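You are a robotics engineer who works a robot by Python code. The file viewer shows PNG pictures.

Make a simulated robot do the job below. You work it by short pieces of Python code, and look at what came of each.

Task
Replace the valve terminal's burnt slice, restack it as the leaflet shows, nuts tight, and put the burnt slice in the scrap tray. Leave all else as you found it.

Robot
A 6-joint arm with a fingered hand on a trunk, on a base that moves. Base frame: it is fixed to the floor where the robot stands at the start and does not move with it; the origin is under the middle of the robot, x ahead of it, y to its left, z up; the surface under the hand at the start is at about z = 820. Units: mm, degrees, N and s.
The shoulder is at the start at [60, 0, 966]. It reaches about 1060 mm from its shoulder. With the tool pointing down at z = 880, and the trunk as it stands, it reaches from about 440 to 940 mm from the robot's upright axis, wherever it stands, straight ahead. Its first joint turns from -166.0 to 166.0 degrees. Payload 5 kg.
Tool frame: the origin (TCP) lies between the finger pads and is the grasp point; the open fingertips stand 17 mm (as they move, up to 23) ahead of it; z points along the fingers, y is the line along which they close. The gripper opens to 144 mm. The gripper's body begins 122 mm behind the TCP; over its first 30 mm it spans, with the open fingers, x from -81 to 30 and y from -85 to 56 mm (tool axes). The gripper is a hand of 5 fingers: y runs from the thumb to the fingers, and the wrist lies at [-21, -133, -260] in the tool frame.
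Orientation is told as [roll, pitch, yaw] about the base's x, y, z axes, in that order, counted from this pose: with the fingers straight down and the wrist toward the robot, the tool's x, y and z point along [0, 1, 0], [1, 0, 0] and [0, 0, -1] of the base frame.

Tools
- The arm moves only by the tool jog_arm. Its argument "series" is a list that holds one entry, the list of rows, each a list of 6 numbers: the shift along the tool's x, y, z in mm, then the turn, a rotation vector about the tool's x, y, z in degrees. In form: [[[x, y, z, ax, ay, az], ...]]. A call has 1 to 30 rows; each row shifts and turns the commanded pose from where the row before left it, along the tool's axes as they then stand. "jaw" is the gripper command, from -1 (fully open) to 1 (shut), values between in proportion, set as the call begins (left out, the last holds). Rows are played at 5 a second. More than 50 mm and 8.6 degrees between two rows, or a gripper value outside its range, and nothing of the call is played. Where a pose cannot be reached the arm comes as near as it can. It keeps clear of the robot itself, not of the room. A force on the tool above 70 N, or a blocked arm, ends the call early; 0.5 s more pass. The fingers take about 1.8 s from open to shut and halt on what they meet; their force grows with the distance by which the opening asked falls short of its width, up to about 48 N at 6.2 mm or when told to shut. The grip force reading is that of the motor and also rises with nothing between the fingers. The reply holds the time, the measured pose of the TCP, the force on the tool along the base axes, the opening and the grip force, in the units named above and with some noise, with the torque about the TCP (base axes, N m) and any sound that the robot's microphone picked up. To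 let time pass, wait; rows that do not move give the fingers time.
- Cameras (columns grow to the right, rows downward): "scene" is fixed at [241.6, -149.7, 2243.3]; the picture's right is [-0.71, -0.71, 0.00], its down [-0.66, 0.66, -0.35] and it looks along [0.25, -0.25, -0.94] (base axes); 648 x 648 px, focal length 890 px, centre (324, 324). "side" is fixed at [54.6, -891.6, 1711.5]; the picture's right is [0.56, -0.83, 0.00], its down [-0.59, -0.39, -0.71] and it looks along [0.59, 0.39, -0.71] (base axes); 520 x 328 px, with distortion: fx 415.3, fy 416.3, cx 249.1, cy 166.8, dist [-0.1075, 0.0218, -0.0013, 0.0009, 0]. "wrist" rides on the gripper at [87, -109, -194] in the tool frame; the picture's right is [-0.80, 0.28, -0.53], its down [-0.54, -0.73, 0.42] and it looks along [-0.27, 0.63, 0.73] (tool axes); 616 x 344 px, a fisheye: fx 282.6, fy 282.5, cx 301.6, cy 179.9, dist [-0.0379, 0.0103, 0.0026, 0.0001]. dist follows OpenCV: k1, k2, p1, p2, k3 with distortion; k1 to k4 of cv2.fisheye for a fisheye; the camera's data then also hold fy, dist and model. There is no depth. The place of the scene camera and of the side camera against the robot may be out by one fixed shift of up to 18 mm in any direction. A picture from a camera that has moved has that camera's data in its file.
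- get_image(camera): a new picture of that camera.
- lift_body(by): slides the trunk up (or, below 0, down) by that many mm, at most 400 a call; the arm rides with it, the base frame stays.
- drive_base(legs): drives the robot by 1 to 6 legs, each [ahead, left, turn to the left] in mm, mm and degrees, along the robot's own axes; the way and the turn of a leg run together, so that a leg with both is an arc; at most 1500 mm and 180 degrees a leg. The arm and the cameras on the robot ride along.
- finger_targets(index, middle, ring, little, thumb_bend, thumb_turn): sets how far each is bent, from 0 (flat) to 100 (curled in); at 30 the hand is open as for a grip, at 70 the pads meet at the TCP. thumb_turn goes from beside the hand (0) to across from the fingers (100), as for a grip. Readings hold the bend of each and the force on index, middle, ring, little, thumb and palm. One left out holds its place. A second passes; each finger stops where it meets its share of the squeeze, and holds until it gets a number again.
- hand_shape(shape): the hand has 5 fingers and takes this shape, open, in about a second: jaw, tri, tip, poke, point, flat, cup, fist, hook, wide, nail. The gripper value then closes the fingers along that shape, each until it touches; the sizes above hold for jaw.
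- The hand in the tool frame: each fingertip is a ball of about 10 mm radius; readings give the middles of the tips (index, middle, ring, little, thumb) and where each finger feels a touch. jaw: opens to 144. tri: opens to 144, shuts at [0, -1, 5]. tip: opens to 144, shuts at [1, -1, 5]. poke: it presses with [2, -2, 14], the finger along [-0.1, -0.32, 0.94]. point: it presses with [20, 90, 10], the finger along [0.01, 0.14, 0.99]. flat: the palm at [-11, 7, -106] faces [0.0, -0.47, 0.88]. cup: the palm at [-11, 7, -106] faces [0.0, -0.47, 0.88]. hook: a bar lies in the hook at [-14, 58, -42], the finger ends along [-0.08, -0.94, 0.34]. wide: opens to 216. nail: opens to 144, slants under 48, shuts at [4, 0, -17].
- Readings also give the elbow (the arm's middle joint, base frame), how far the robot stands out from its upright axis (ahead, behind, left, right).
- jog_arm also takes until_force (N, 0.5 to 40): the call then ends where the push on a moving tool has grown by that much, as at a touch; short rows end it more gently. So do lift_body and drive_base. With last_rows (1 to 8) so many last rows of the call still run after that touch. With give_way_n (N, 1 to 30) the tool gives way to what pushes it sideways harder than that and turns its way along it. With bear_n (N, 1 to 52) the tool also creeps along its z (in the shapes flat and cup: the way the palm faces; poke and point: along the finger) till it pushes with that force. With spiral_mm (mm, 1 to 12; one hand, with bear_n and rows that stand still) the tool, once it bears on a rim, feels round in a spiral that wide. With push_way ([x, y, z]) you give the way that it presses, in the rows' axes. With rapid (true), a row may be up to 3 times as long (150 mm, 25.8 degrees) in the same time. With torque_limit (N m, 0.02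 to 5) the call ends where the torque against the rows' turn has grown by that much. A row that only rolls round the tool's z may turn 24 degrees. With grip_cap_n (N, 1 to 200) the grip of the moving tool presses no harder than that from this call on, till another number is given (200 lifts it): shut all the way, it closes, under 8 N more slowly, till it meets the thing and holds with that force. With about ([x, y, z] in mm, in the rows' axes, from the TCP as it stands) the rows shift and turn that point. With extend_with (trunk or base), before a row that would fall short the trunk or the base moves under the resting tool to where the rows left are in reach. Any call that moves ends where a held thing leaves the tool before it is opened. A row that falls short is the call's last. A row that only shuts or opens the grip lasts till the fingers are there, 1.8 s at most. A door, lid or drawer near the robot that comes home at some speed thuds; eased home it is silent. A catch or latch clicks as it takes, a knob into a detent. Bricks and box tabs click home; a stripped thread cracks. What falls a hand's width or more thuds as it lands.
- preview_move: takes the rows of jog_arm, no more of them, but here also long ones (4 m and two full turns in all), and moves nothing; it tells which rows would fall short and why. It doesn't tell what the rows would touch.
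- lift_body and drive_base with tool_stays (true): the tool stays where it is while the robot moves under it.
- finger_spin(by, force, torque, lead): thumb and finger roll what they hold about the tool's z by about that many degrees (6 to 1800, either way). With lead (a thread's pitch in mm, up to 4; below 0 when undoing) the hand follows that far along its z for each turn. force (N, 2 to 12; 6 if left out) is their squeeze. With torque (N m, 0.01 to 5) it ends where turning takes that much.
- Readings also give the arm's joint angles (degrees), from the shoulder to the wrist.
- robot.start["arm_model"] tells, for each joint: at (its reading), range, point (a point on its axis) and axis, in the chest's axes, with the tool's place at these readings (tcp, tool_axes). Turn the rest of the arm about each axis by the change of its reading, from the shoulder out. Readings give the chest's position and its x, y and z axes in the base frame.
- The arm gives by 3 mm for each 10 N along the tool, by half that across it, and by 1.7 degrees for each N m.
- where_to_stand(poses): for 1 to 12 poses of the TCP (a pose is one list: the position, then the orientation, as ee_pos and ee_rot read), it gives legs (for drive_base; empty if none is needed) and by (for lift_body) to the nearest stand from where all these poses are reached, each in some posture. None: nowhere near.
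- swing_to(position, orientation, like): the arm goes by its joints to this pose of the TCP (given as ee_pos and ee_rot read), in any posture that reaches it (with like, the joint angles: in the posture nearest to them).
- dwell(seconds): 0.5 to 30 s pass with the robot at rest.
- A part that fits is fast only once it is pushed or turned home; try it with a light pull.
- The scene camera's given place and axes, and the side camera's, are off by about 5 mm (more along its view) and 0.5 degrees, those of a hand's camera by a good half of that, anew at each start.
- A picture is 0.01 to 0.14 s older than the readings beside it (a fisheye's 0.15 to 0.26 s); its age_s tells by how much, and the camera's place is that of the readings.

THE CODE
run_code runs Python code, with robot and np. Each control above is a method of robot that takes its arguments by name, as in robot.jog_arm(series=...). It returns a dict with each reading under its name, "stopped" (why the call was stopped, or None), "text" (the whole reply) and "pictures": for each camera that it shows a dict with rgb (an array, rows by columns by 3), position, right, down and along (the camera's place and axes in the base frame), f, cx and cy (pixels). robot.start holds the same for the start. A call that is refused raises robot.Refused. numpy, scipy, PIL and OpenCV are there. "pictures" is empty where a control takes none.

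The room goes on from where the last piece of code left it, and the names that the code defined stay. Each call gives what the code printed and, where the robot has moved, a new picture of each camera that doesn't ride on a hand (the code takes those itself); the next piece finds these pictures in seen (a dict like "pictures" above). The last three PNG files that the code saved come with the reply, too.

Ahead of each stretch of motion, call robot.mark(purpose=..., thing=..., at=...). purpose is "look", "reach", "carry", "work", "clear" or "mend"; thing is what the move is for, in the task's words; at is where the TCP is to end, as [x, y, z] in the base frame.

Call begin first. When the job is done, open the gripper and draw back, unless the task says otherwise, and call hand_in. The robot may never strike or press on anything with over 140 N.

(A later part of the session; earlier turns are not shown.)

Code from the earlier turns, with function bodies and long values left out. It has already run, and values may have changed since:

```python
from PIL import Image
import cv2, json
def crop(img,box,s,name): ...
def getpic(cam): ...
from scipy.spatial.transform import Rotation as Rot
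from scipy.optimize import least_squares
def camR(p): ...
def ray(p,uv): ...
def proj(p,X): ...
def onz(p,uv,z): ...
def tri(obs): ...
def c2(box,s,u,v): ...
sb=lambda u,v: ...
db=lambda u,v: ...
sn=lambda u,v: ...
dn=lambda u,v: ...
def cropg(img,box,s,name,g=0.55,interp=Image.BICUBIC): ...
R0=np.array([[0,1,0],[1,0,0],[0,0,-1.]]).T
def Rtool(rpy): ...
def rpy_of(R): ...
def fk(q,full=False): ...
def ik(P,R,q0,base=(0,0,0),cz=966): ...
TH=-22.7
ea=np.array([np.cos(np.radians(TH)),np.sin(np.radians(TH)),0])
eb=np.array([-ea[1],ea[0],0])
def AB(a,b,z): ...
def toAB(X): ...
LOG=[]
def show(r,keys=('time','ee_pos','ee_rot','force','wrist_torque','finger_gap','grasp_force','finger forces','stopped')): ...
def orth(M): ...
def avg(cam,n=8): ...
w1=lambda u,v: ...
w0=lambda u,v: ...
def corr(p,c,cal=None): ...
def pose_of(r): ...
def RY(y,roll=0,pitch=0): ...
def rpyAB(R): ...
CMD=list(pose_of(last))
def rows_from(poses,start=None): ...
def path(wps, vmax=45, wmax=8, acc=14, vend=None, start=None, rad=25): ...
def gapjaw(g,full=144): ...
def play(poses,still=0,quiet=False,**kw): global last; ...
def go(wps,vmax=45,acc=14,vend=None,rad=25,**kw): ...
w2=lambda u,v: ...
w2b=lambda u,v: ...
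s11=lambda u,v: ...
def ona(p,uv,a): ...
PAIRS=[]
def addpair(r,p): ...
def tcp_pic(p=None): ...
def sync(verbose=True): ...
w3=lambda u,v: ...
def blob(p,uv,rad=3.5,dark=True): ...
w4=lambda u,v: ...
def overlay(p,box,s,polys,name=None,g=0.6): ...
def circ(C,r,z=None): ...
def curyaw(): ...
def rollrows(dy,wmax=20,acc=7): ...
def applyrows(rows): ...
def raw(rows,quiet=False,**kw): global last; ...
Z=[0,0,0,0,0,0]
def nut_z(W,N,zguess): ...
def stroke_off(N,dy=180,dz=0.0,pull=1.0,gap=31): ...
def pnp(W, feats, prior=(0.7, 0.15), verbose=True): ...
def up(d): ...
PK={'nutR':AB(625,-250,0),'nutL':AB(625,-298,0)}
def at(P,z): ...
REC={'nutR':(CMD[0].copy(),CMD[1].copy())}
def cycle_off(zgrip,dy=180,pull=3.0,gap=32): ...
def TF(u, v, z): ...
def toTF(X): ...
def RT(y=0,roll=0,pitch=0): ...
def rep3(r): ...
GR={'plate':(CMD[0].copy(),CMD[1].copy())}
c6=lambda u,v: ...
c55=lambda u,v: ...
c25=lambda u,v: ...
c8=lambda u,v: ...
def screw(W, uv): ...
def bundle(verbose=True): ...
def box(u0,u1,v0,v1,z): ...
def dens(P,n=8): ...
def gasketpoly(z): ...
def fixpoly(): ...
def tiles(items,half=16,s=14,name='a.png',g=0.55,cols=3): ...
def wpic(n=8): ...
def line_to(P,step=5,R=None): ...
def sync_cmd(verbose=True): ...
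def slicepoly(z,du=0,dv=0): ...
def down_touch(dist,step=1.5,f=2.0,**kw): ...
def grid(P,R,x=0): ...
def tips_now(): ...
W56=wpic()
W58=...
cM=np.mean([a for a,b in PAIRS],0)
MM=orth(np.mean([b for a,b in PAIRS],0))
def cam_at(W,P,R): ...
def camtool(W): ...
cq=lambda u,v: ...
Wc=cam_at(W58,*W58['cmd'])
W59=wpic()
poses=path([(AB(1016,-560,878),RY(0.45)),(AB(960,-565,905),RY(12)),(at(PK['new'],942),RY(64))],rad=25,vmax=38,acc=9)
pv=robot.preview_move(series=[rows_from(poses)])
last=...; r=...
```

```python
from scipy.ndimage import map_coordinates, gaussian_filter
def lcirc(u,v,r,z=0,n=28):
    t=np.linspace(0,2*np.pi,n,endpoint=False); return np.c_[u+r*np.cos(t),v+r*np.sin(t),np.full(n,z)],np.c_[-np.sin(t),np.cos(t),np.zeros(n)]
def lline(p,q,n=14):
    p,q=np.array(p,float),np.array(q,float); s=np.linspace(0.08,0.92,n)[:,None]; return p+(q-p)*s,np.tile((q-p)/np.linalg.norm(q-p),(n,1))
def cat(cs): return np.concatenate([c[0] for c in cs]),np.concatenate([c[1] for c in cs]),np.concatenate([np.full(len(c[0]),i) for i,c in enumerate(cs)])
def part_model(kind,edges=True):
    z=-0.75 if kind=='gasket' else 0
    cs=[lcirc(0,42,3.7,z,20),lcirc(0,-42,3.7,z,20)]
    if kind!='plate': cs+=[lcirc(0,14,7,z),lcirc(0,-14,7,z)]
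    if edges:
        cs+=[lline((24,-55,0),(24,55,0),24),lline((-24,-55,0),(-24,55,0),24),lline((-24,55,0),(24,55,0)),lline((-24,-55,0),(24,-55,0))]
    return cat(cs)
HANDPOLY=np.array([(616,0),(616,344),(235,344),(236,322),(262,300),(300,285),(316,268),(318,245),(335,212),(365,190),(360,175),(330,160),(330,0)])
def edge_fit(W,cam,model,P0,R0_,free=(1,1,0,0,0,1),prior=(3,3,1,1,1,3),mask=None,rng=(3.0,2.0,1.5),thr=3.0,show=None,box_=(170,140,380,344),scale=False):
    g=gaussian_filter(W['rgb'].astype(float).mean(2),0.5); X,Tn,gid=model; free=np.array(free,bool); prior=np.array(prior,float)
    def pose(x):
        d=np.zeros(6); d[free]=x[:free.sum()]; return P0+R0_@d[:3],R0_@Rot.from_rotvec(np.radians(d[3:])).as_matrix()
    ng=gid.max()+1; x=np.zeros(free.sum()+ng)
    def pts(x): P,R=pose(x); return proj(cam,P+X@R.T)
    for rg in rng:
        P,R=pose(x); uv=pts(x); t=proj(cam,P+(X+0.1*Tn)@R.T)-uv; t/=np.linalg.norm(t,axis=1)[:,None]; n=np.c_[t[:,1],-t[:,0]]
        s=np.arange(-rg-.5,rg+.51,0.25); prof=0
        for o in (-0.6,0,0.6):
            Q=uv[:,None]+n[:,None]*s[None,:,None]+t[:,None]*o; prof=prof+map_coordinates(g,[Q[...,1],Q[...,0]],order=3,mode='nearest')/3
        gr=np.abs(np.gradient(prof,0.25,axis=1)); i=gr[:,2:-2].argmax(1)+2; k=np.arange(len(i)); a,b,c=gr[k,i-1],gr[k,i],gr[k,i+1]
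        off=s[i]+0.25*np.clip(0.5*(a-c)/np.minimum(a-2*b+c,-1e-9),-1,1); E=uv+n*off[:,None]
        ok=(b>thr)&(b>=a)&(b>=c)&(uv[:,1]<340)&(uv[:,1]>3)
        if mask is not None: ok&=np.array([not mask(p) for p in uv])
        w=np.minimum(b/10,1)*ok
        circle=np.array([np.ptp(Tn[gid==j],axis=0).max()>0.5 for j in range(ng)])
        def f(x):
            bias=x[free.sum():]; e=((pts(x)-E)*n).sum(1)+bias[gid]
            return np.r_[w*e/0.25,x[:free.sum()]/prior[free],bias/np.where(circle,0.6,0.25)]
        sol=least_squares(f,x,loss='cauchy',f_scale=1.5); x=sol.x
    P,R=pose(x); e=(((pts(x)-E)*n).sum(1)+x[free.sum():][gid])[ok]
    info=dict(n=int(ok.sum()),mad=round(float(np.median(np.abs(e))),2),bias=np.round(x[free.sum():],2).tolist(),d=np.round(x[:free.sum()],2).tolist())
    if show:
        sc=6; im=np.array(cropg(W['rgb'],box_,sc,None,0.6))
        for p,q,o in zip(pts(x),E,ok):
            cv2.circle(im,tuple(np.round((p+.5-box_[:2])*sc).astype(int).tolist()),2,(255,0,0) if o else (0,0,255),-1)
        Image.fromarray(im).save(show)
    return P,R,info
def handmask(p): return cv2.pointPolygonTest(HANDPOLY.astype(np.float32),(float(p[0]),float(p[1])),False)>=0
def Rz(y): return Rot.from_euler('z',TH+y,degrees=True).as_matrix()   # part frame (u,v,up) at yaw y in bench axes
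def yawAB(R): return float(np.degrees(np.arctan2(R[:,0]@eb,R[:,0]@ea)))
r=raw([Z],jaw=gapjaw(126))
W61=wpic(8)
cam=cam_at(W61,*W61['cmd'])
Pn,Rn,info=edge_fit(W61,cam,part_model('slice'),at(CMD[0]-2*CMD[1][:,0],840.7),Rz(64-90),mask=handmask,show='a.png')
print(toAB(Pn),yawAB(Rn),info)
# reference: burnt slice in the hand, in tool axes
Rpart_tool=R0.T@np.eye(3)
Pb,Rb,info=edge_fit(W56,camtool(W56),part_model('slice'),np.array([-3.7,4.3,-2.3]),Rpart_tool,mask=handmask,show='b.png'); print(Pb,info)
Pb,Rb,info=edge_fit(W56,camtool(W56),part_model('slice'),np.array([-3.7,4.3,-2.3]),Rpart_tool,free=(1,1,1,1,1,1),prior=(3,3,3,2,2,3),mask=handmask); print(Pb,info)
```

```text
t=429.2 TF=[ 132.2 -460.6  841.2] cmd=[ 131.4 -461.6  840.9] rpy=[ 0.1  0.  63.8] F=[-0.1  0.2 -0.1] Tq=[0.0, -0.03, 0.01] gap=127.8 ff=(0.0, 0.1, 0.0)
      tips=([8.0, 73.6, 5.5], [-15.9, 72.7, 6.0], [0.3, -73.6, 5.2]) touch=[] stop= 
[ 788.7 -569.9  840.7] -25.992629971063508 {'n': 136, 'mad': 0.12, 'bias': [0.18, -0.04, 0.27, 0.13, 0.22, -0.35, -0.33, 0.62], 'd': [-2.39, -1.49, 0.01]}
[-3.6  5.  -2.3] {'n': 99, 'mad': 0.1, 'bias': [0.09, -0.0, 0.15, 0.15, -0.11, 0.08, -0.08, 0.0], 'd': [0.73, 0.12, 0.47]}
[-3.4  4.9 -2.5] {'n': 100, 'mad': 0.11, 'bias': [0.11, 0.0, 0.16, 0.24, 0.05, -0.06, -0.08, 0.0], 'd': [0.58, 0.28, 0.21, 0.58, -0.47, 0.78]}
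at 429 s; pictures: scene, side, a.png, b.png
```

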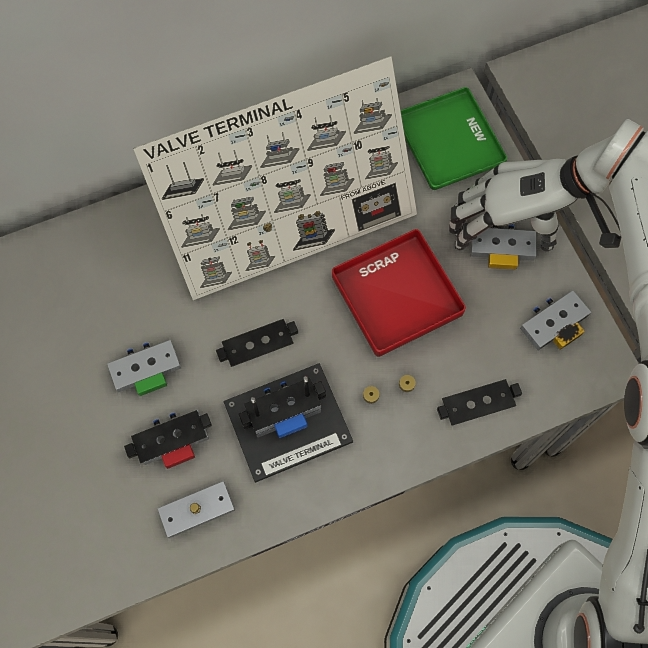

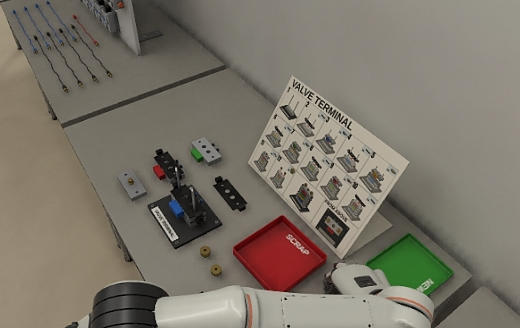

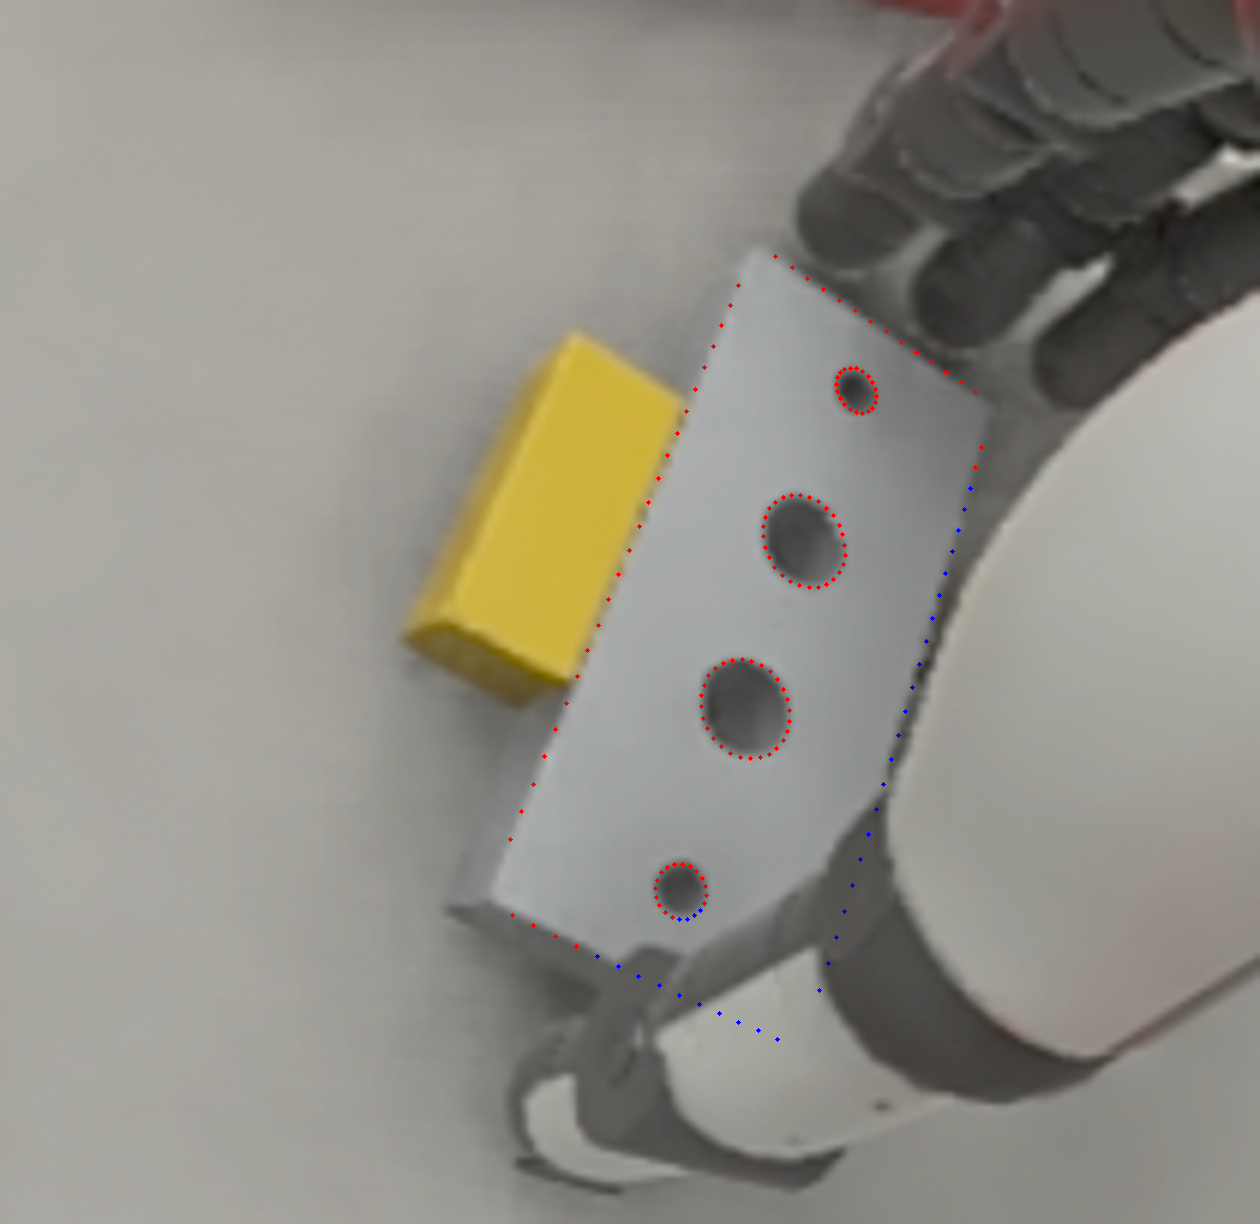

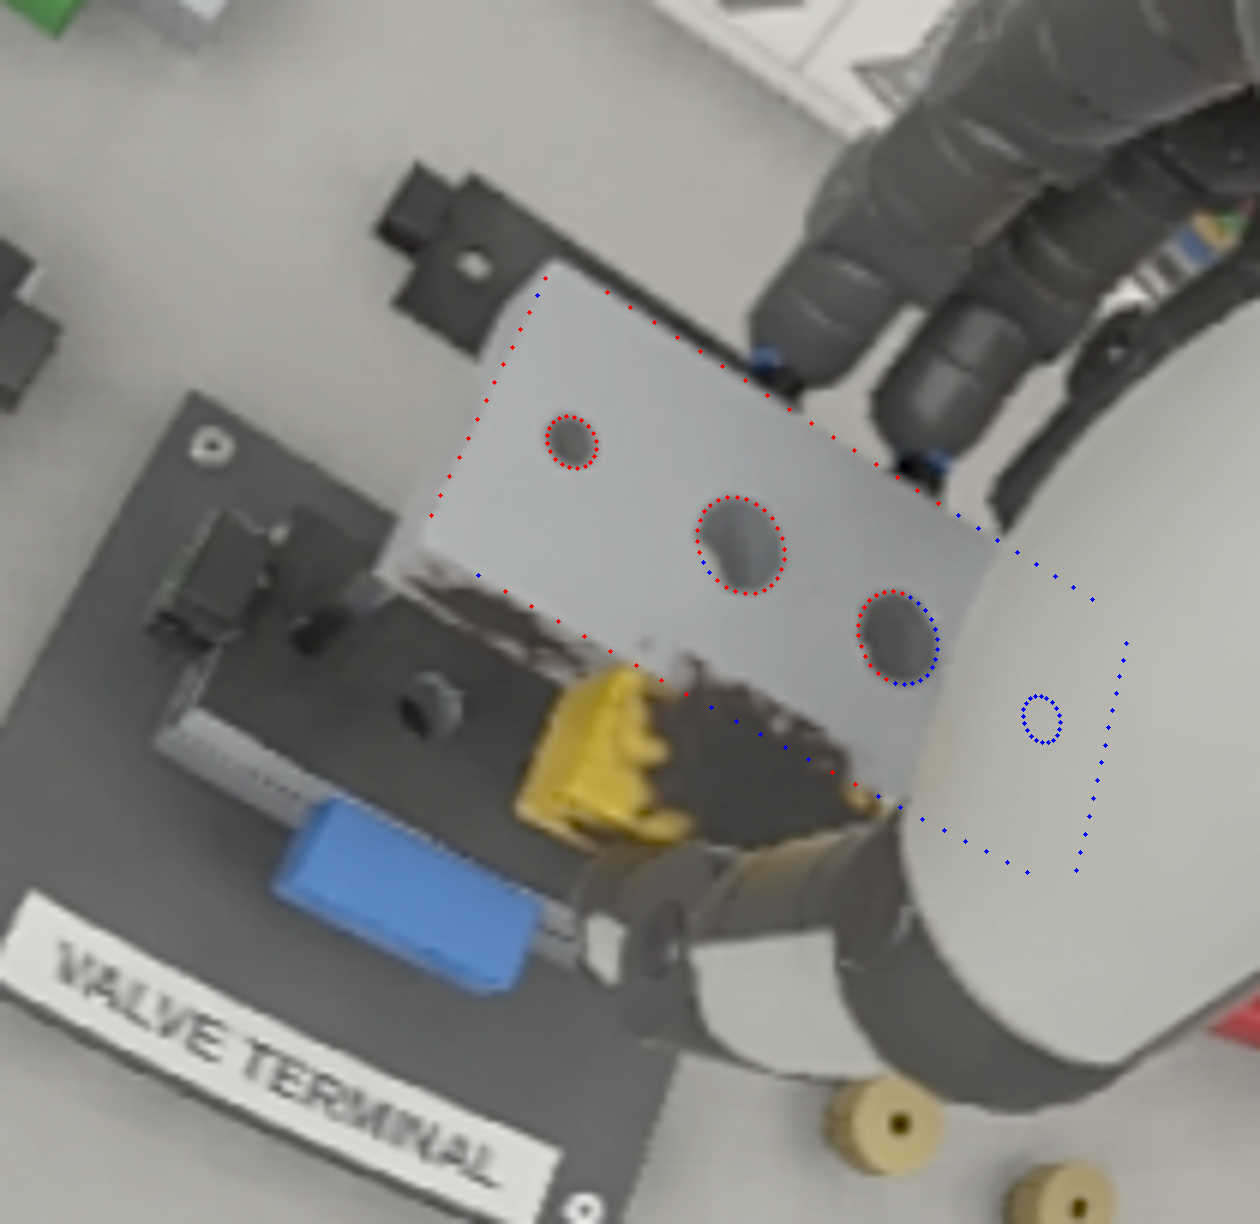

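```python
import inspect
print(CMD[0], toTF(CMD[0]), rpyAB(CMD[1]))
print({k:(np.round(toTF(v[0]),1), np.round(rpyAB(v[1]),1)) if isinstance(v,(list,tuple)) else v for k,v in GR.items()})
print({k:(np.round(toTF(v[0]),1), np.round(rpyAB(v[1]),1)) if isinstance(v,(list,tuple)) else v for k,v in REC.items()})
```

```text
[ 509.1 -829.5  840.9] [ 131.4 -461.6  840.9] [ 0.  0. 64.]
{'plate': (array([ -0.9,   0.1, 955.5]), array([0. , 0. , 0.4])), 'g5': (array([  0.3,  -0. , 953. ]), array([ 0. ,  0. , 90.4])), 'red': (array([ -4.7,   0.4, 933. ]), array([0. , 0. , 0.5])), 'g4': (array([  0. ,   2.5, 931. ]), array([ 0. ,  0. , 90.4])), 'g3': (array([  3.7,   0.3, 910. ]), array([ 0. ,  0. , 90.4])), 'burnt': (array([ -4.5,   3.5, 892.5]), array([0. , 0. , 0.5]))}
{'nutR': (array([ -30.8, -141.6,  842.6]), array([0., 0., 0.])), 'nutL': (array([ -36.3, -201.5,  843.4]), array([ 0.,  0., 30.])), 'plate': (array([-93.3, 183.9, 837.6]), array([0. , 0. , 0.4])), 'g5': (array([129.8,  -0.7, 839.4]), array([ 0. ,  0. , 90.4])), 'red': (array([ 26.8, 183.3, 837. ]), array([0. , 0. , 0.5])), 'g4': (array([ 31. , 185.7, 855.1]), array([ 0. ,  0. , 90.4])), 'green': (array([153.1, 184.8, 841.3]), array([0. , 0. , 0.5])), 'g3': (array([-103.2, -300.2,  836. ]), array([ 0. ,  0. , 85.5])), 'burnt': (array([ -34.6, -477. ,  837.3]), array([ 0. ,  0. , 12.5]))}
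at 429 s; pictures: none, as the robot has not moved
```

```python
from PIL import Image
S=avg('scene',4); D=avg('side',4); W=wpic(4)
Image.fromarray(S['rgb'].astype(np.uint8)).resize((1296,1296),Image.LANCZOS).save('a.png')
Image.fromarray(D['rgb'].astype(np.uint8)).resize((1300,820),Image.LANCZOS).save('b.png')
Image.fromarray(W['rgb'].astype(np.uint8)).resize((1232,688),Image.LANCZOS).save('c.png')
```

```text
at 429 s; pictures: a.png, b.png, c.png
```

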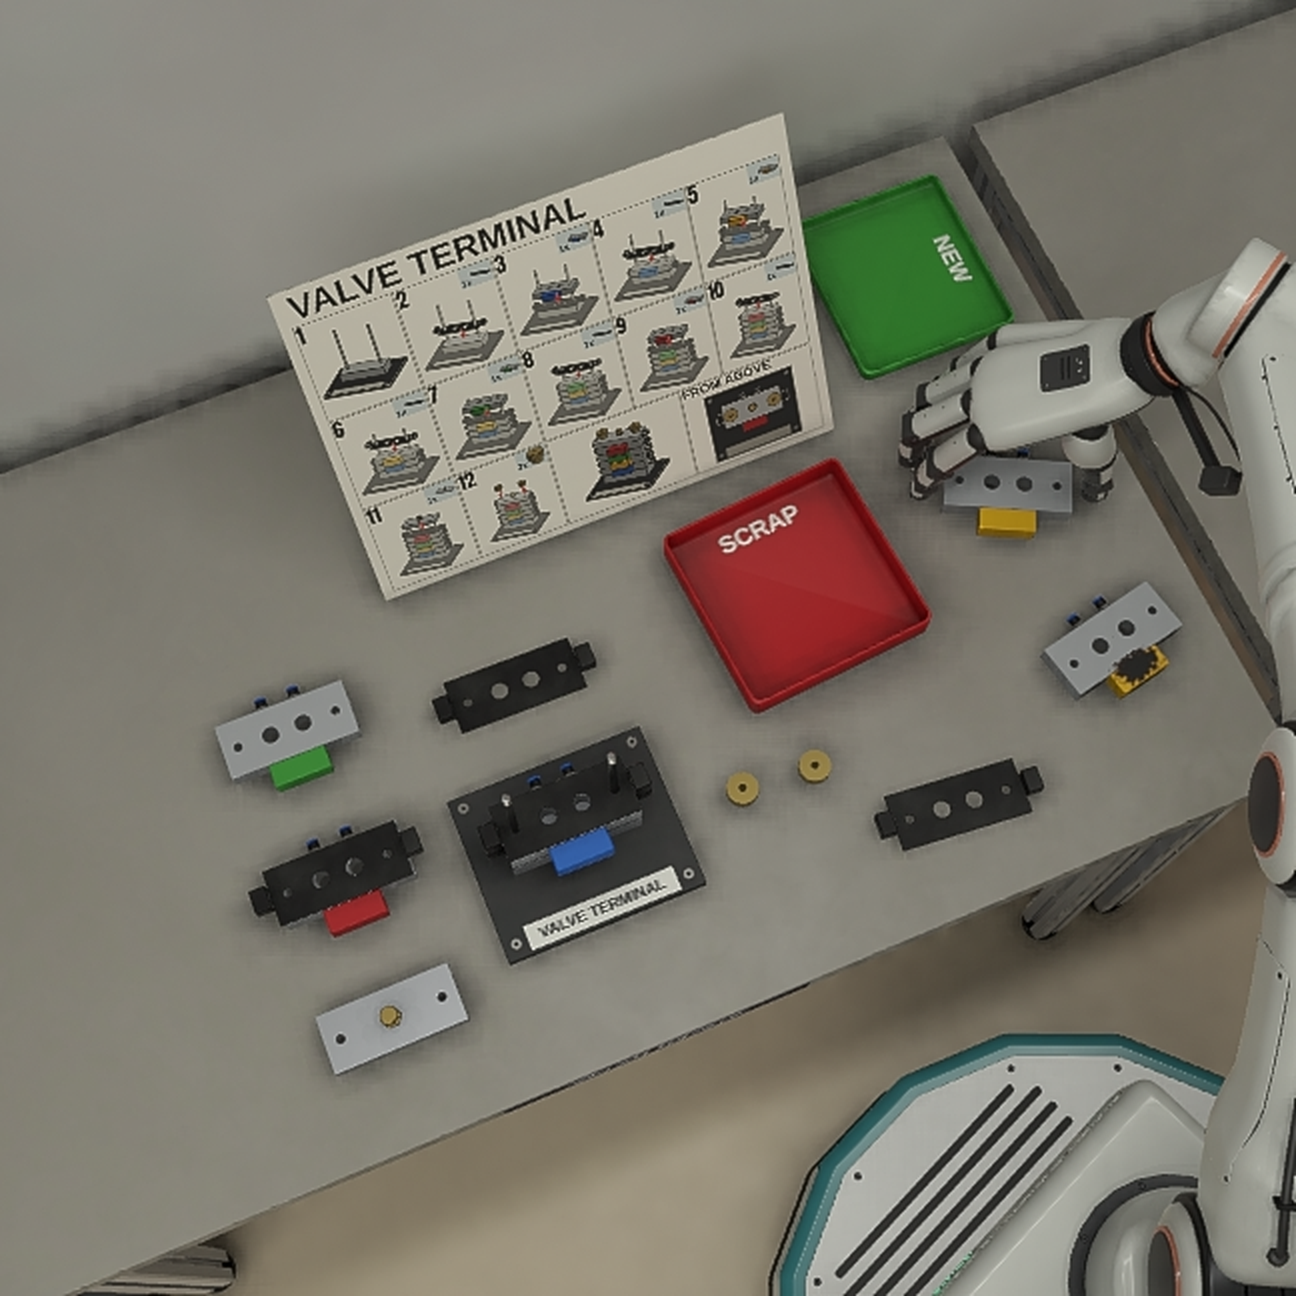

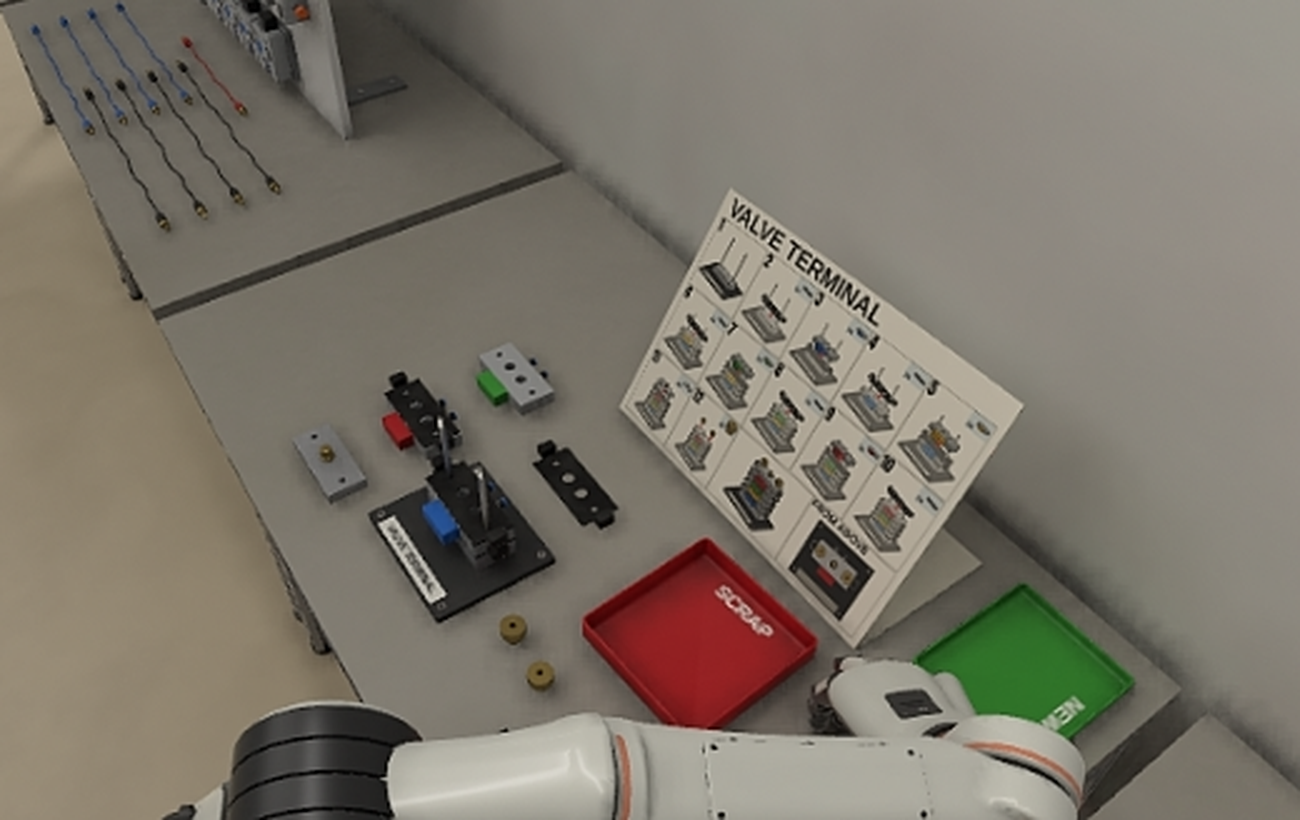

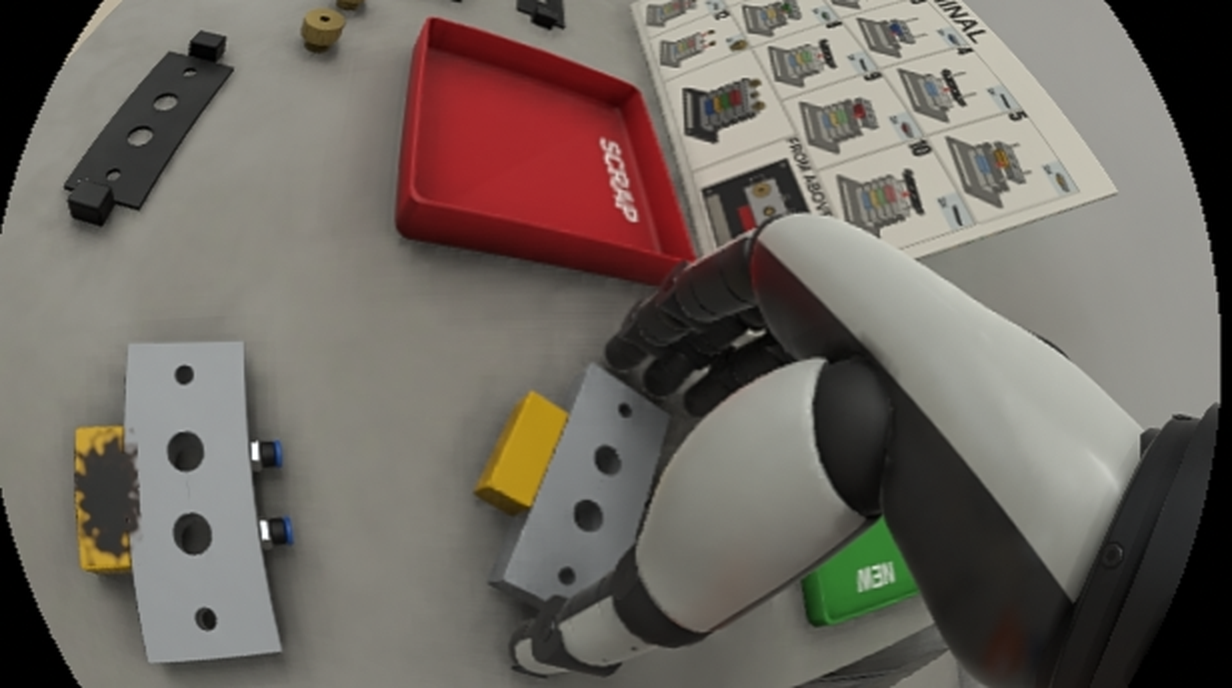

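```python
for r in LOG[-32:]:
    P,R=pose_of(r); print(r['time'],np.round(toTF(P),1),rpyAB(R)[2],r['finger_gap'],r['fingertips'],r['finger forces'],np.round(toAB(r.get('mean force',r['force'])),1))
print(last['fingertips'], last['finger_gap'])
```

```text
330.5 [ -5.5   0.6 987.2] 0.2999999999999974 98.2 [[11.4, 59.8, 5.4], [-12.6, 59.4, 5.6], [-36.2, -10.5, -78.0], [-50.8, -10.3, -88.4], [-2.1, -62.3, 4.1]] [0.0, 0.1, 0.0, 0.0, 0.1, 0.0] [0.2 1.1 0.2]
337.7 [ -6.5   0.3 925.8] 0.2999999999999955 107.5 [[11.4, 59.8, 5.4], [-12.6, 59.4, 5.6], [-38.9, 81.1, -3.0], [-58.3, 57.5, -23.5], [-2.1, -62.3, 4.1]] [0.0, 0.0, 0.0, 0.1, 0.0, 0.0] [ 0.2 -0.5 -0.1]
338.8 [ -5.1   0.3 914.1] 0.19999999999999651 107.5 [[11.4, 59.8, 5.4], [-12.6, 59.4, 5.6], [-39.2, 92.5, -2.8], [-59.6, 64.8, -22.5], [-2.1, -62.3, 4.1]] [0.0, 0.0, 0.0, 0.1, 0.1, 0.0] [-0.1 -0.5 -0.4]
342.4 [ -5.7  -0.4 920.1] 0.49999999999999833 74.3 [[8.8, 46.1, 7.3], [-17.0, 45.8, 7.9], [-39.2, 92.5, -2.8], [-61.3, 78.0, -25.1], [3.2, -42.9, 7.9]] [7.1, 7.5, 0.0, 0.1, 16.6, 0.0] [-2.2  0.5 -2.2]
346.0 [ -7.5   0.7 993.2] 0.8999999999999959 74.2 [[8.1, 47.5, 7.6], [-16.8, 47.1, 8.1], [-39.2, 92.5, -2.8], [-61.3, 78.0, -25.1], [3.5, -43.2, 7.6]] [8.7, 7.7, 0.0, 0.0, 16.3, 0.0] [-0.1 -0.5 -1.7]
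349.3 [150.6 185.7 852.6] 0.3999999999999977 74.3 [[8.1, 47.5, 7.6], [-16.8, 47.1, 8.1], [-39.2, 92.5, -2.8], [-61.3, 78.0, -25.1], [3.5, -43.2, 7.6]] [8.7, 7.5, 0.0, 0.0, 16.5, 0.0] [-0.1 -0.3 -1.3]
351.7 [152.7 184.2 841. ] 0.19999999999999787 74.3 [[8.1, 47.5, 7.6], [-16.8, 47.1, 8.1], [-39.2, 92.5, -2.8], [-61.3, 78.0, -25.1], [3.5, -43.2, 7.6]] [8.6, 7.6, 0.0, 0.0, 16.6, 0.1] [ 0.2  0.7 -0.2]
356.8 [  4.4  -0.4 992.2] 90.4 95.3 [[7.7, 61.9, 6.4], [-14.9, 61.3, 6.1], [-39.2, 92.5, -2.8], [-63.1, 85.8, -30.1], [2.4, -47.6, 5.4]] [0.0, 0.0, 0.0, 0.0, 0.0, 0.1] [-0.6 -0.  -0.1]
359.3 [  3.4   0.1 935.2] 90.29999999999998 133.4 [[0.2, 76.1, 5.7], [-13.0, -4.1, -66.1], [-35.0, -9.6, -77.6], [-50.5, -11.1, -88.2], [0.1, -82.6, 2.7]] [0.0, 0.0, 0.0, 0.1, 0.0, 0.0] [-0.3  0.5 -0.8]
367.3 [  4.2   0.2 909.3] 90.4 149.8 [[9.2, 81.2, 3.8], [-13.0, -4.1, -66.1], [-35.0, -9.6, -77.6], [-50.5, -11.1, -88.2], [0.1, -82.6, 2.7]] [0.2, 0.0, 0.1, 0.0, 0.0, 0.0] [-0.1  0.3 -0.1]
367.7 [  4.3   0.2 909.4] 90.4 151.1 [[8.6, 83.2, 4.2], [-13.0, -4.1, -66.1], [-35.0, -9.6, -77.6], [-50.5, -11.1, -88.2], [0.1, -82.6, 2.7]] [0.1, 0.0, 0.1, 0.0, 0.0, 0.1] [-0.2  0.2  0.2]
371.8 [  2.7  -0.1 909.6] 90.39999999999998 135.2 [[-1.1, 81.8, 3.4], [-13.0, -4.1, -66.1], [-35.0, -9.6, -77.6], [-50.5, -11.1, -88.2], [0.0, -82.8, 3.5]] [0.1, 0.0, 0.1, 0.0, 0.0, 0.0] [-0.2 -0.2  0.2]
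373.5 [  2.9  -0.  910.1] 90.29999999999998 130.2 [[0.4, 74.6, 4.6], [-12.0, -5.3, -80.7], [-35.2, -9.2, -90.8], [-52.6, -8.6, -98.7], [-0.3, -80.8, 3.4]] [9.9, 0.1, 0.1, 0.1, 8.1, 0.0] [-0.1  1.1  1.1]
377.6 [  4.4   2.9 988.5] 90.29999999999998 129.6 [[0.4, 74.6, 4.6], [-11.5, -3.1, -82.9], [-35.5, -6.0, -92.8], [-52.9, -7.3, -100.2], [0.6, -82.4, 2.8]] [8.9, 0.1, 0.1, 0.0, 8.6, 0.0] [-0.8  0.1 -0.2]
381.3 [-104.9 -299.4  846.6] 85.20000000000002 129.7 [[0.4, 74.6, 4.6], [-11.5, -3.1, -82.9], [-35.5, -6.0, -92.8], [-52.9, -7.3, -100.2], [-0.2, -80.7, 3.3]] [9.3, 0.1, 0.1, 0.0, 8.9, 0.1] [-0.1  0.2 -0.3]
383.6 [-103.8 -300.3  835.3] 85.2 129.4 [[0.4, 74.6, 4.6], [-11.5, -3.1, -82.9], [-35.5, -6.0, -92.8], [-52.9, -7.3, -100.2], [-0.2, -80.7, 3.3]] [9.1, 0.0, 0.1, 0.0, 9.1, 0.0] [-0.5  0.6  0.4]
385.1 [-103.7 -300.4  835.1] 85.20000000000002 134.8 [[-0.6, 80.5, 4.1], [-11.6, -4.9, -68.6], [-35.5, -10.2, -81.2], [-52.6, -10.7, -89.4], [0.1, -83.4, 3.9]] [0.0, 0.0, 0.0, 0.0, 0.1, 0.0] [0.  0.1 0.2]
392.1 [ -4.5   2.4 991.2] 0.19999999999999535 134.8 [[-0.6, 80.5, 4.1], [-12.2, -5.7, -67.2], [-35.8, -10.1, -78.7], [-51.8, -10.6, -87.4], [0.1, -83.4, 3.9]] [0.1, 0.1, 0.0, 0.1, 0.0, 0.0] [ 0.3  0.2 -0.8]
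394.8 [ -4.5   2.4 918.8] 0.19999999999999762 100.1 [[9.5, 61.1, 4.9], [-15.0, 61.5, 5.8], [-38.9, 61.9, 0.3], [-61.3, 63.4, -19.1], [-0.5, -62.1, 3.7]] [0.1, 0.0, 0.1, 0.1, 0.0, 0.0] [ 0.5 -1.1 -0.9]
396.6 [ -3.6   3.8 892.9] 0.19999999999999762 100.1 [[9.5, 61.1, 4.9], [-15.0, 61.5, 5.8], [-38.9, 61.9, 0.3], [-61.3, 63.4, -19.1], [-0.5, -62.1, 3.7]] [0.1, 0.0, 0.0, 0.0, 0.0, 0.0] [ 0.7 -0.9 -0.5]
398.6 [ -3.6   3.9 892.9] 0.29999999999999544 73.4 [[8.4, 47.9, 6.4], [-15.8, 48.0, 4.9], [-38.8, 42.6, -1.1], [-60.5, 44.4, -17.1], [-0.2, -47.8, 4.0]] [12.0, 6.8, 0.1, 0.1, 18.8, 0.1] [-0.   0.   0.4]
403.4 [ -4.1   2.2 993.2] 0.19999999999999762 72.3 [[9.1, 48.2, 5.4], [-15.8, 48.0, 4.9], [-38.8, 42.6, -1.1], [-60.5, 44.4, -17.1], [-0.2, -47.8, 4.0]] [12.3, 7.2, 0.0, 0.1, 19.7, 0.1] [-0.3  0.1 -1.5]
407.7 [ -31.9 -475.1  848.2] 12.099999999999993 72.2 [[9.1, 48.2, 5.4], [-15.8, 48.0, 4.9], [-38.8, 42.6, -1.1], [-60.5, 44.4, -17.1], [-0.2, -47.8, 4.0]] [12.3, 7.0, 0.0, 0.0, 19.5, 0.1] [ 0.   0.2 -1.7]
409.9 [ -33.5 -476.4  837.5] 12.099999999999996 72.2 [[9.1, 48.2, 5.4], [-15.8, 48.0, 4.9], [-38.8, 42.6, -1.1], [-60.5, 44.4, -17.1], [-0.2, -47.8, 4.0]] [13.2, 7.0, 0.1, 0.1, 19.5, 0.0] [-0.4  1.  -1.3]
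411.3 [ -33.5 -476.5  837.9] 12.099999999999993 105.5 [[8.6, 61.4, 6.1], [-15.9, 61.5, 5.9], [-39.3, 62.7, 1.2], [-59.2, 60.6, -18.2], [0.3, -64.6, 5.2]] [0.1, 0.1, 0.0, 0.0, 0.0, 0.1] [ 0.1  0.  -0.5]
417.0 [ 355.8 -455.5  880.4] 0.5999999999999917 123.1 [[8.4, 69.8, 6.3], [-16.0, 72.1, 5.7], [-38.8, 71.8, 0.5], [-60.0, 68.9, -20.8], [0.0, -71.9, 5.0]] [0.0, 0.0, 0.1, 0.0, 0.1, 0.0] [ 0.  -0.3  0.5]
417.9 [ 359.1 -455.3  862.1] 0.5999999999999905 123.1 [[8.4, 69.8, 6.3], [-16.0, 72.1, 5.7], [-38.8, 71.8, 0.5], [-60.0, 68.9, -20.8], [0.0, -71.9, 5.0]] [0.0, 0.0, 0.0, 0.1, 0.0, 0.0] [ 0.   0.2 -0.4]
419.3 [ 359.  -456.1  844.7] 0.5999999999999917 123.0 [[8.4, 69.8, 6.3], [-16.0, 72.1, 5.7], [-38.8, 71.8, 0.5], [-60.0, 68.9, -20.8], [0.3, -71.0, 5.0]] [0.0, 0.0, 0.1, 0.0, 0.6, 0.0] [ 0.5 -0.2 -1. ]
421.0 [ 360.4 -456.3  844.8] 0.5999999999999905 107.2 [[7.4, 62.5, 6.8], [-16.5, 62.4, 5.2], [-38.8, 57.1, -0.4], [-59.9, 59.4, -17.2], [-0.5, -63.8, 5.6]] [11.7, 7.0, 0.0, 0.1, 18.5, 0.0] [ 0.2 -0.1 -0.1]
424.2 [ 132.1 -462.1  940.8] 63.800000000000004 107.2 [[7.4, 62.5, 6.8], [-16.5, 62.4, 5.2], [-38.8, 57.1, -0.4], [-59.9, 59.4, -17.2], [-0.5, -63.8, 5.6]] [11.2, 7.0, 0.0, 0.0, 18.4, 0.1] [ 0.3  0.8 -2. ]
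428.0 [ 132.4 -460.8  841.5] 63.800000000000004 107.2 [[7.4, 62.5, 6.8], [-16.5, 62.4, 5.2], [-38.8, 57.1, -0.4], [-59.9, 59.4, -17.2], [0.0, -64.2, 4.2]] [11.3, 7.0, 0.0, 0.0, 18.4, 0.1] [-0.4  0.5 -1. ]
429.2 [ 132.2 -460.6  841.2] 63.800000000000004 127.8 [[8.0, 73.6, 5.5], [-15.9, 72.7, 6.0], [-38.7, 74.3, 1.2], [-60.0, 72.0, -22.7], [0.3, -73.6, 5.2]] [0.0, 0.1, 0.1, 0.0, 0.0, 0.0] [-0.1  0.2 -0.1]
[[8.0, 73.6, 5.5], [-15.9, 72.7, 6.0], [-38.7, 74.3, 1.2], [-60.0, 72.0, -22.7], [0.3, -73.6, 5.2]] 127.8
at 429 s; pictures: none, as the robot has not moved
```

```python
Cn=AB(788.7,-569.9,0)
Pg=at(Cn+Rz(-26)@np.array([-4.6,3.5,0]),838.3)
robot.mark(purpose='reach',thing='new slice',at=Pg.tolist())
poses=path([(CMD[0]+[0,0,27],RY(64)),(at((CMD[0]+Pg)/2,880),RY(19)),(at(Pg,868),RY(-26)),(at(Pg,846),RY(-26))],vmax=24,wmax=8,acc=9,vend=5,rad=10)
print(len(poses)); print([(round(p[2],1),rpyAB(r)[2].round(0)) for p,r in poses])
pv=robot.preview_move(series=[rows_from(poses)]); print(pv['text'][:400])
```

```text
16
[(np.float64(849.5), np.float64(64.0)), (np.float64(865.0), np.float64(64.0)), (np.float64(869.9), np.float64(57.0)), (np.float64(871.9), np.float64(49.0)), (np.float64(874.0), np.float64(41.0)), (np.float64(876.0), np.float64(34.0)), (np.float64(878.1), np.float64(26.0)), (np.float64(879.5), np.float64(18.0)), (np.float64(877.8), np.float64(11.0)), (np.float64(875.8), np.float64(3.0)), (np.float64(873.7), np.float64(-5.0)), (np.float64(871.7), np.float64(-12.0)), (np.float64(869.6), np.float64(-20.0)), (np.float64(863.3), np.float64(-26.0)), (np.float64(850.8), np.float64(-26.0)), (np.float64(846.0), np.float64(-26.0))]
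every row is in reach
fingertips at the last pose, as now bent (base frame): [[562.0, -874.0, 840.0], [544.0, -890.0, 840.0], [527.0, -906.0, 845.0], [510.0, -918.0, 869.0], [459.0, -769.0, 841.0]]
at 429 s; pictures: scene, side
```

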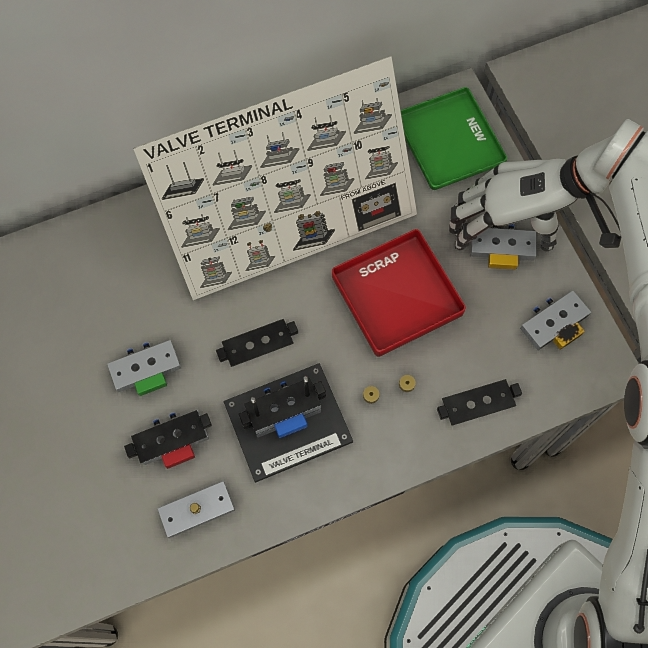

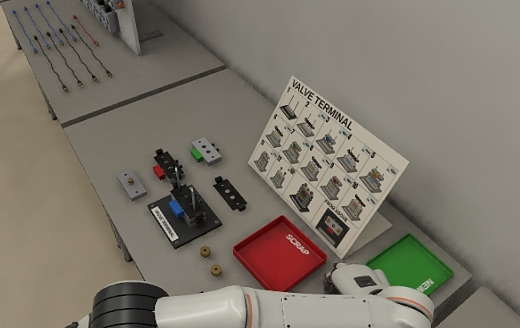

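```python
r=play(poses,still=1,quiet=True); rep3(r)
W60=wpic(8); ct=camtool(W60)
P0t=CMD[1].T@(at(Cn,840.7)-CMD[0])
Pp,Rp,info=edge_fit(W60,ct,part_model('slice'),P0t,Rpart_tool,free=(1,1,0,0,0,1),mask=handmask,show='a.png')
print(np.round(P0t,2),np.round(Pp,2),info)
```

```text
t=432.9 TF=[ 127.8 -456.6  847.3] cmd=[ 127.8 -457.6  846. ] rpy=[  0.1   0.2 -26.1] F=[ 0.8 -0.  -0.3] Tq=[-0.02, -0.04, 0.03] gap=127.7 ff=(0.0, 0.0, 0.0)
      tips=([8.0, 73.6, 5.5], [-15.9, 72.7, 6.0], [0.3, -73.6, 5.2]) touch=[] stop= 
[-3.5  4.6  5.3] [-1.2  5.6  5.3] {'n': 120, 'mad': 0.13, 'bias': [0.05, 0.0, 0.15, 0.13, 0.28, -0.58, -0.73, 0.0], 'd': [1.01, 2.33, 0.04]}
at 433 s; pictures: scene, side, a.png
```

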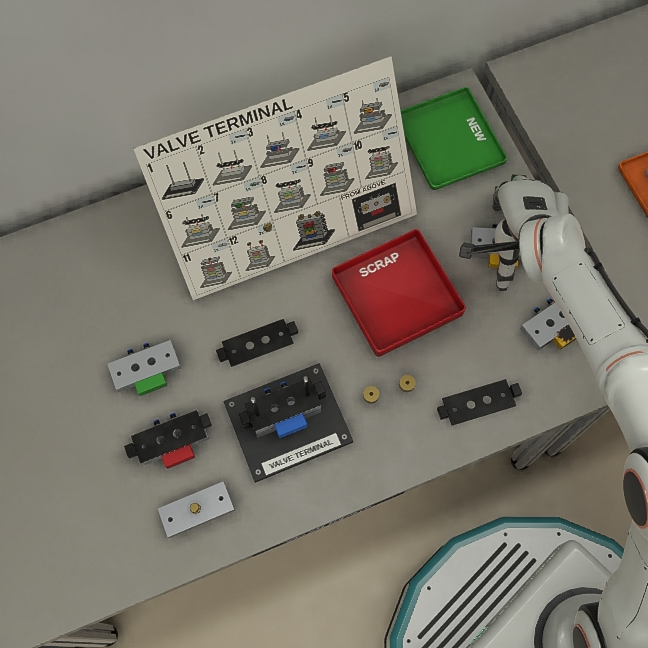

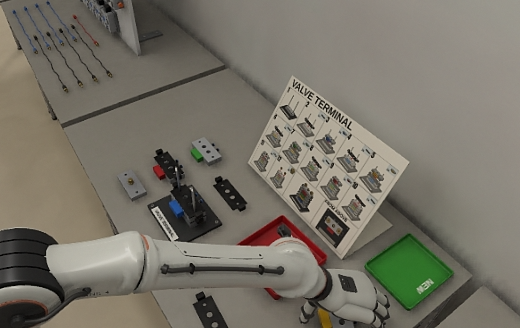

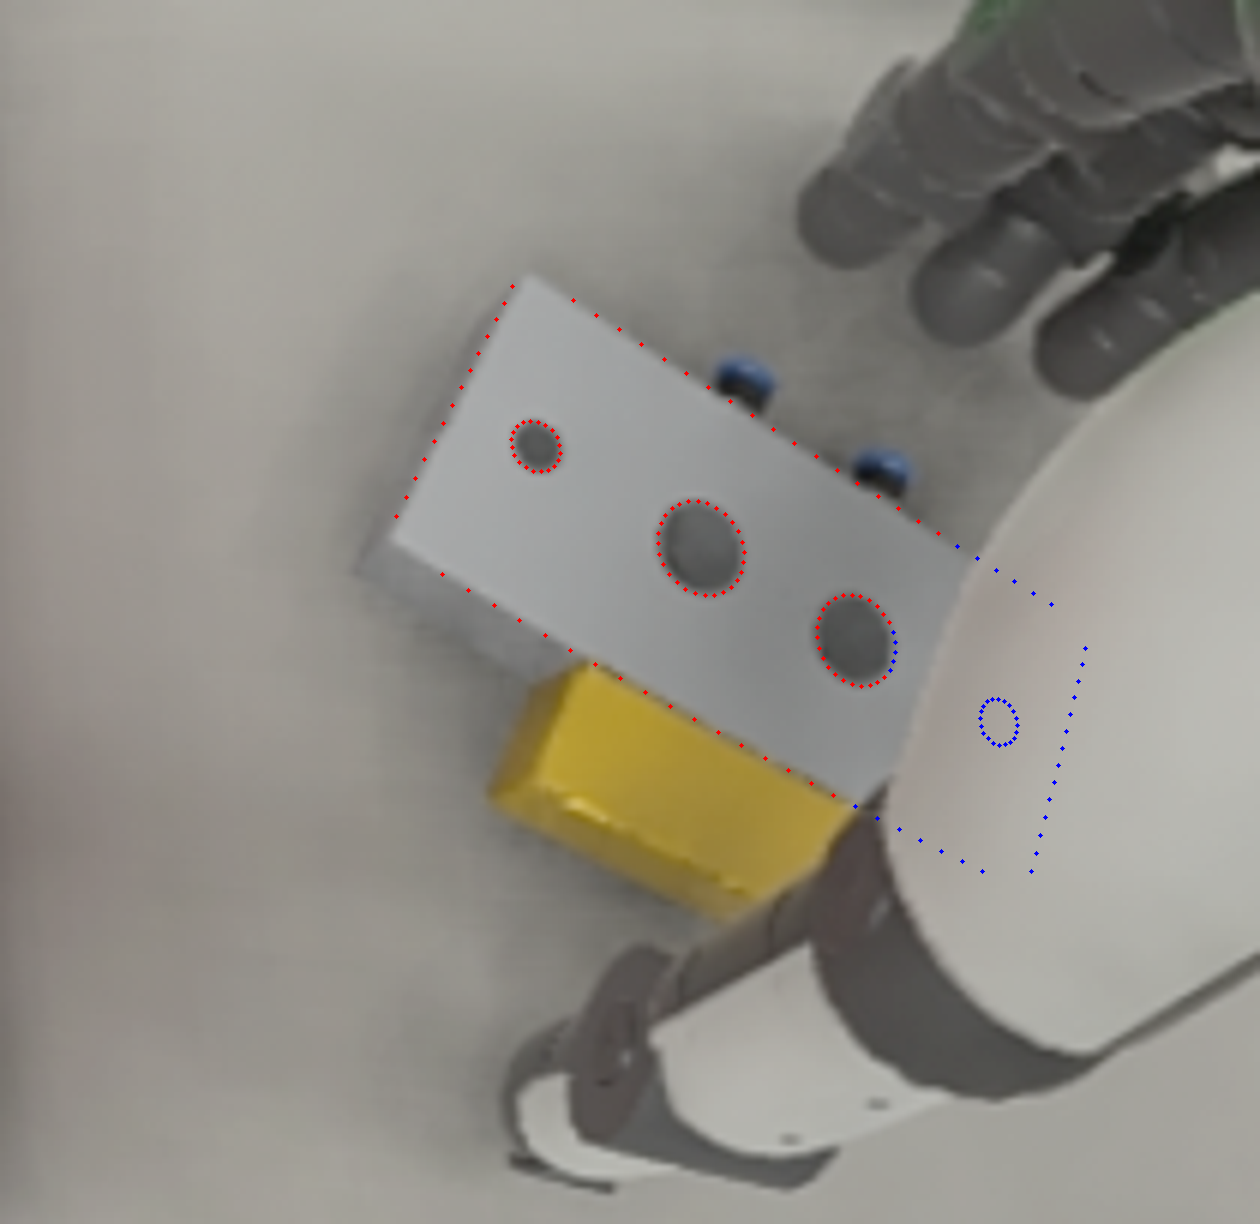

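```python
Pg=at(CMD[0]+CMD[1]@np.array([2.1,0.8,0]),838.3)
robot.mark(purpose='reach',thing='new slice',at=Pg.tolist())
r=play(line_to(Pg,step=2.8),quiet=True,jaw=gapjaw(104)); rep3(r)
r=raw([Z],jaw=1,grip_cap_n=22,quiet=True); rep3(r)
W61=wpic(8)
Pp,Rp,info=edge_fit(W61,camtool(W61),part_model('slice'),np.array([-3.6,5,-2.4]),Rpart_tool,free=(1,1,0,0,0,1),mask=handmask,show='a.png')
print(np.round(Pp,2),info)
```

```text
t=434.1 TF=[ 129.2 -455.9  839.8] cmd=[ 129.5 -456.   838.3] rpy=[  0.1   0.2 -26. ] F=[ 0.1 -0.1  0.3] Tq=[0.0, 0.02, 0.03] gap=105.8 ff=(0.0, 0.0, 0.0)
      tips=([8.1, 61.0, 6.1], [-15.8, 62.4, 5.2], [-0.7, -62.9, 5.3]) touch=[] stop= 
t=436.4 TF=[ 129.1 -456.   839.5] cmd=[ 129.5 -456.   838.3] rpy=[  0.1   0.2 -26. ] F=[-0.1 -0.1  0. ] Tq=[-0.06, -0.02, 0.01] gap=73.6 ff=(12.8, 6.8, 19.6)
      tips=([8.8, 48.9, 5.3], [-15.9, 49.1, 5.1], [0.3, -47.0, 4.3]) touch=[[9.1, 40.3, 6.6], [-16.3, 41.1, 6.1], [-0.5, -39.5, 4.4]] stop= 
[-3.5  4.8 -2.4] {'n': 108, 'mad': 0.13, 'bias': [0.09, -0.0, 0.11, -0.02, 0.26, -0.43, -0.28, 0.0], 'd': [-0.23, 0.09, -0.52]}
at 436 s; pictures: scene, side, a.png
```

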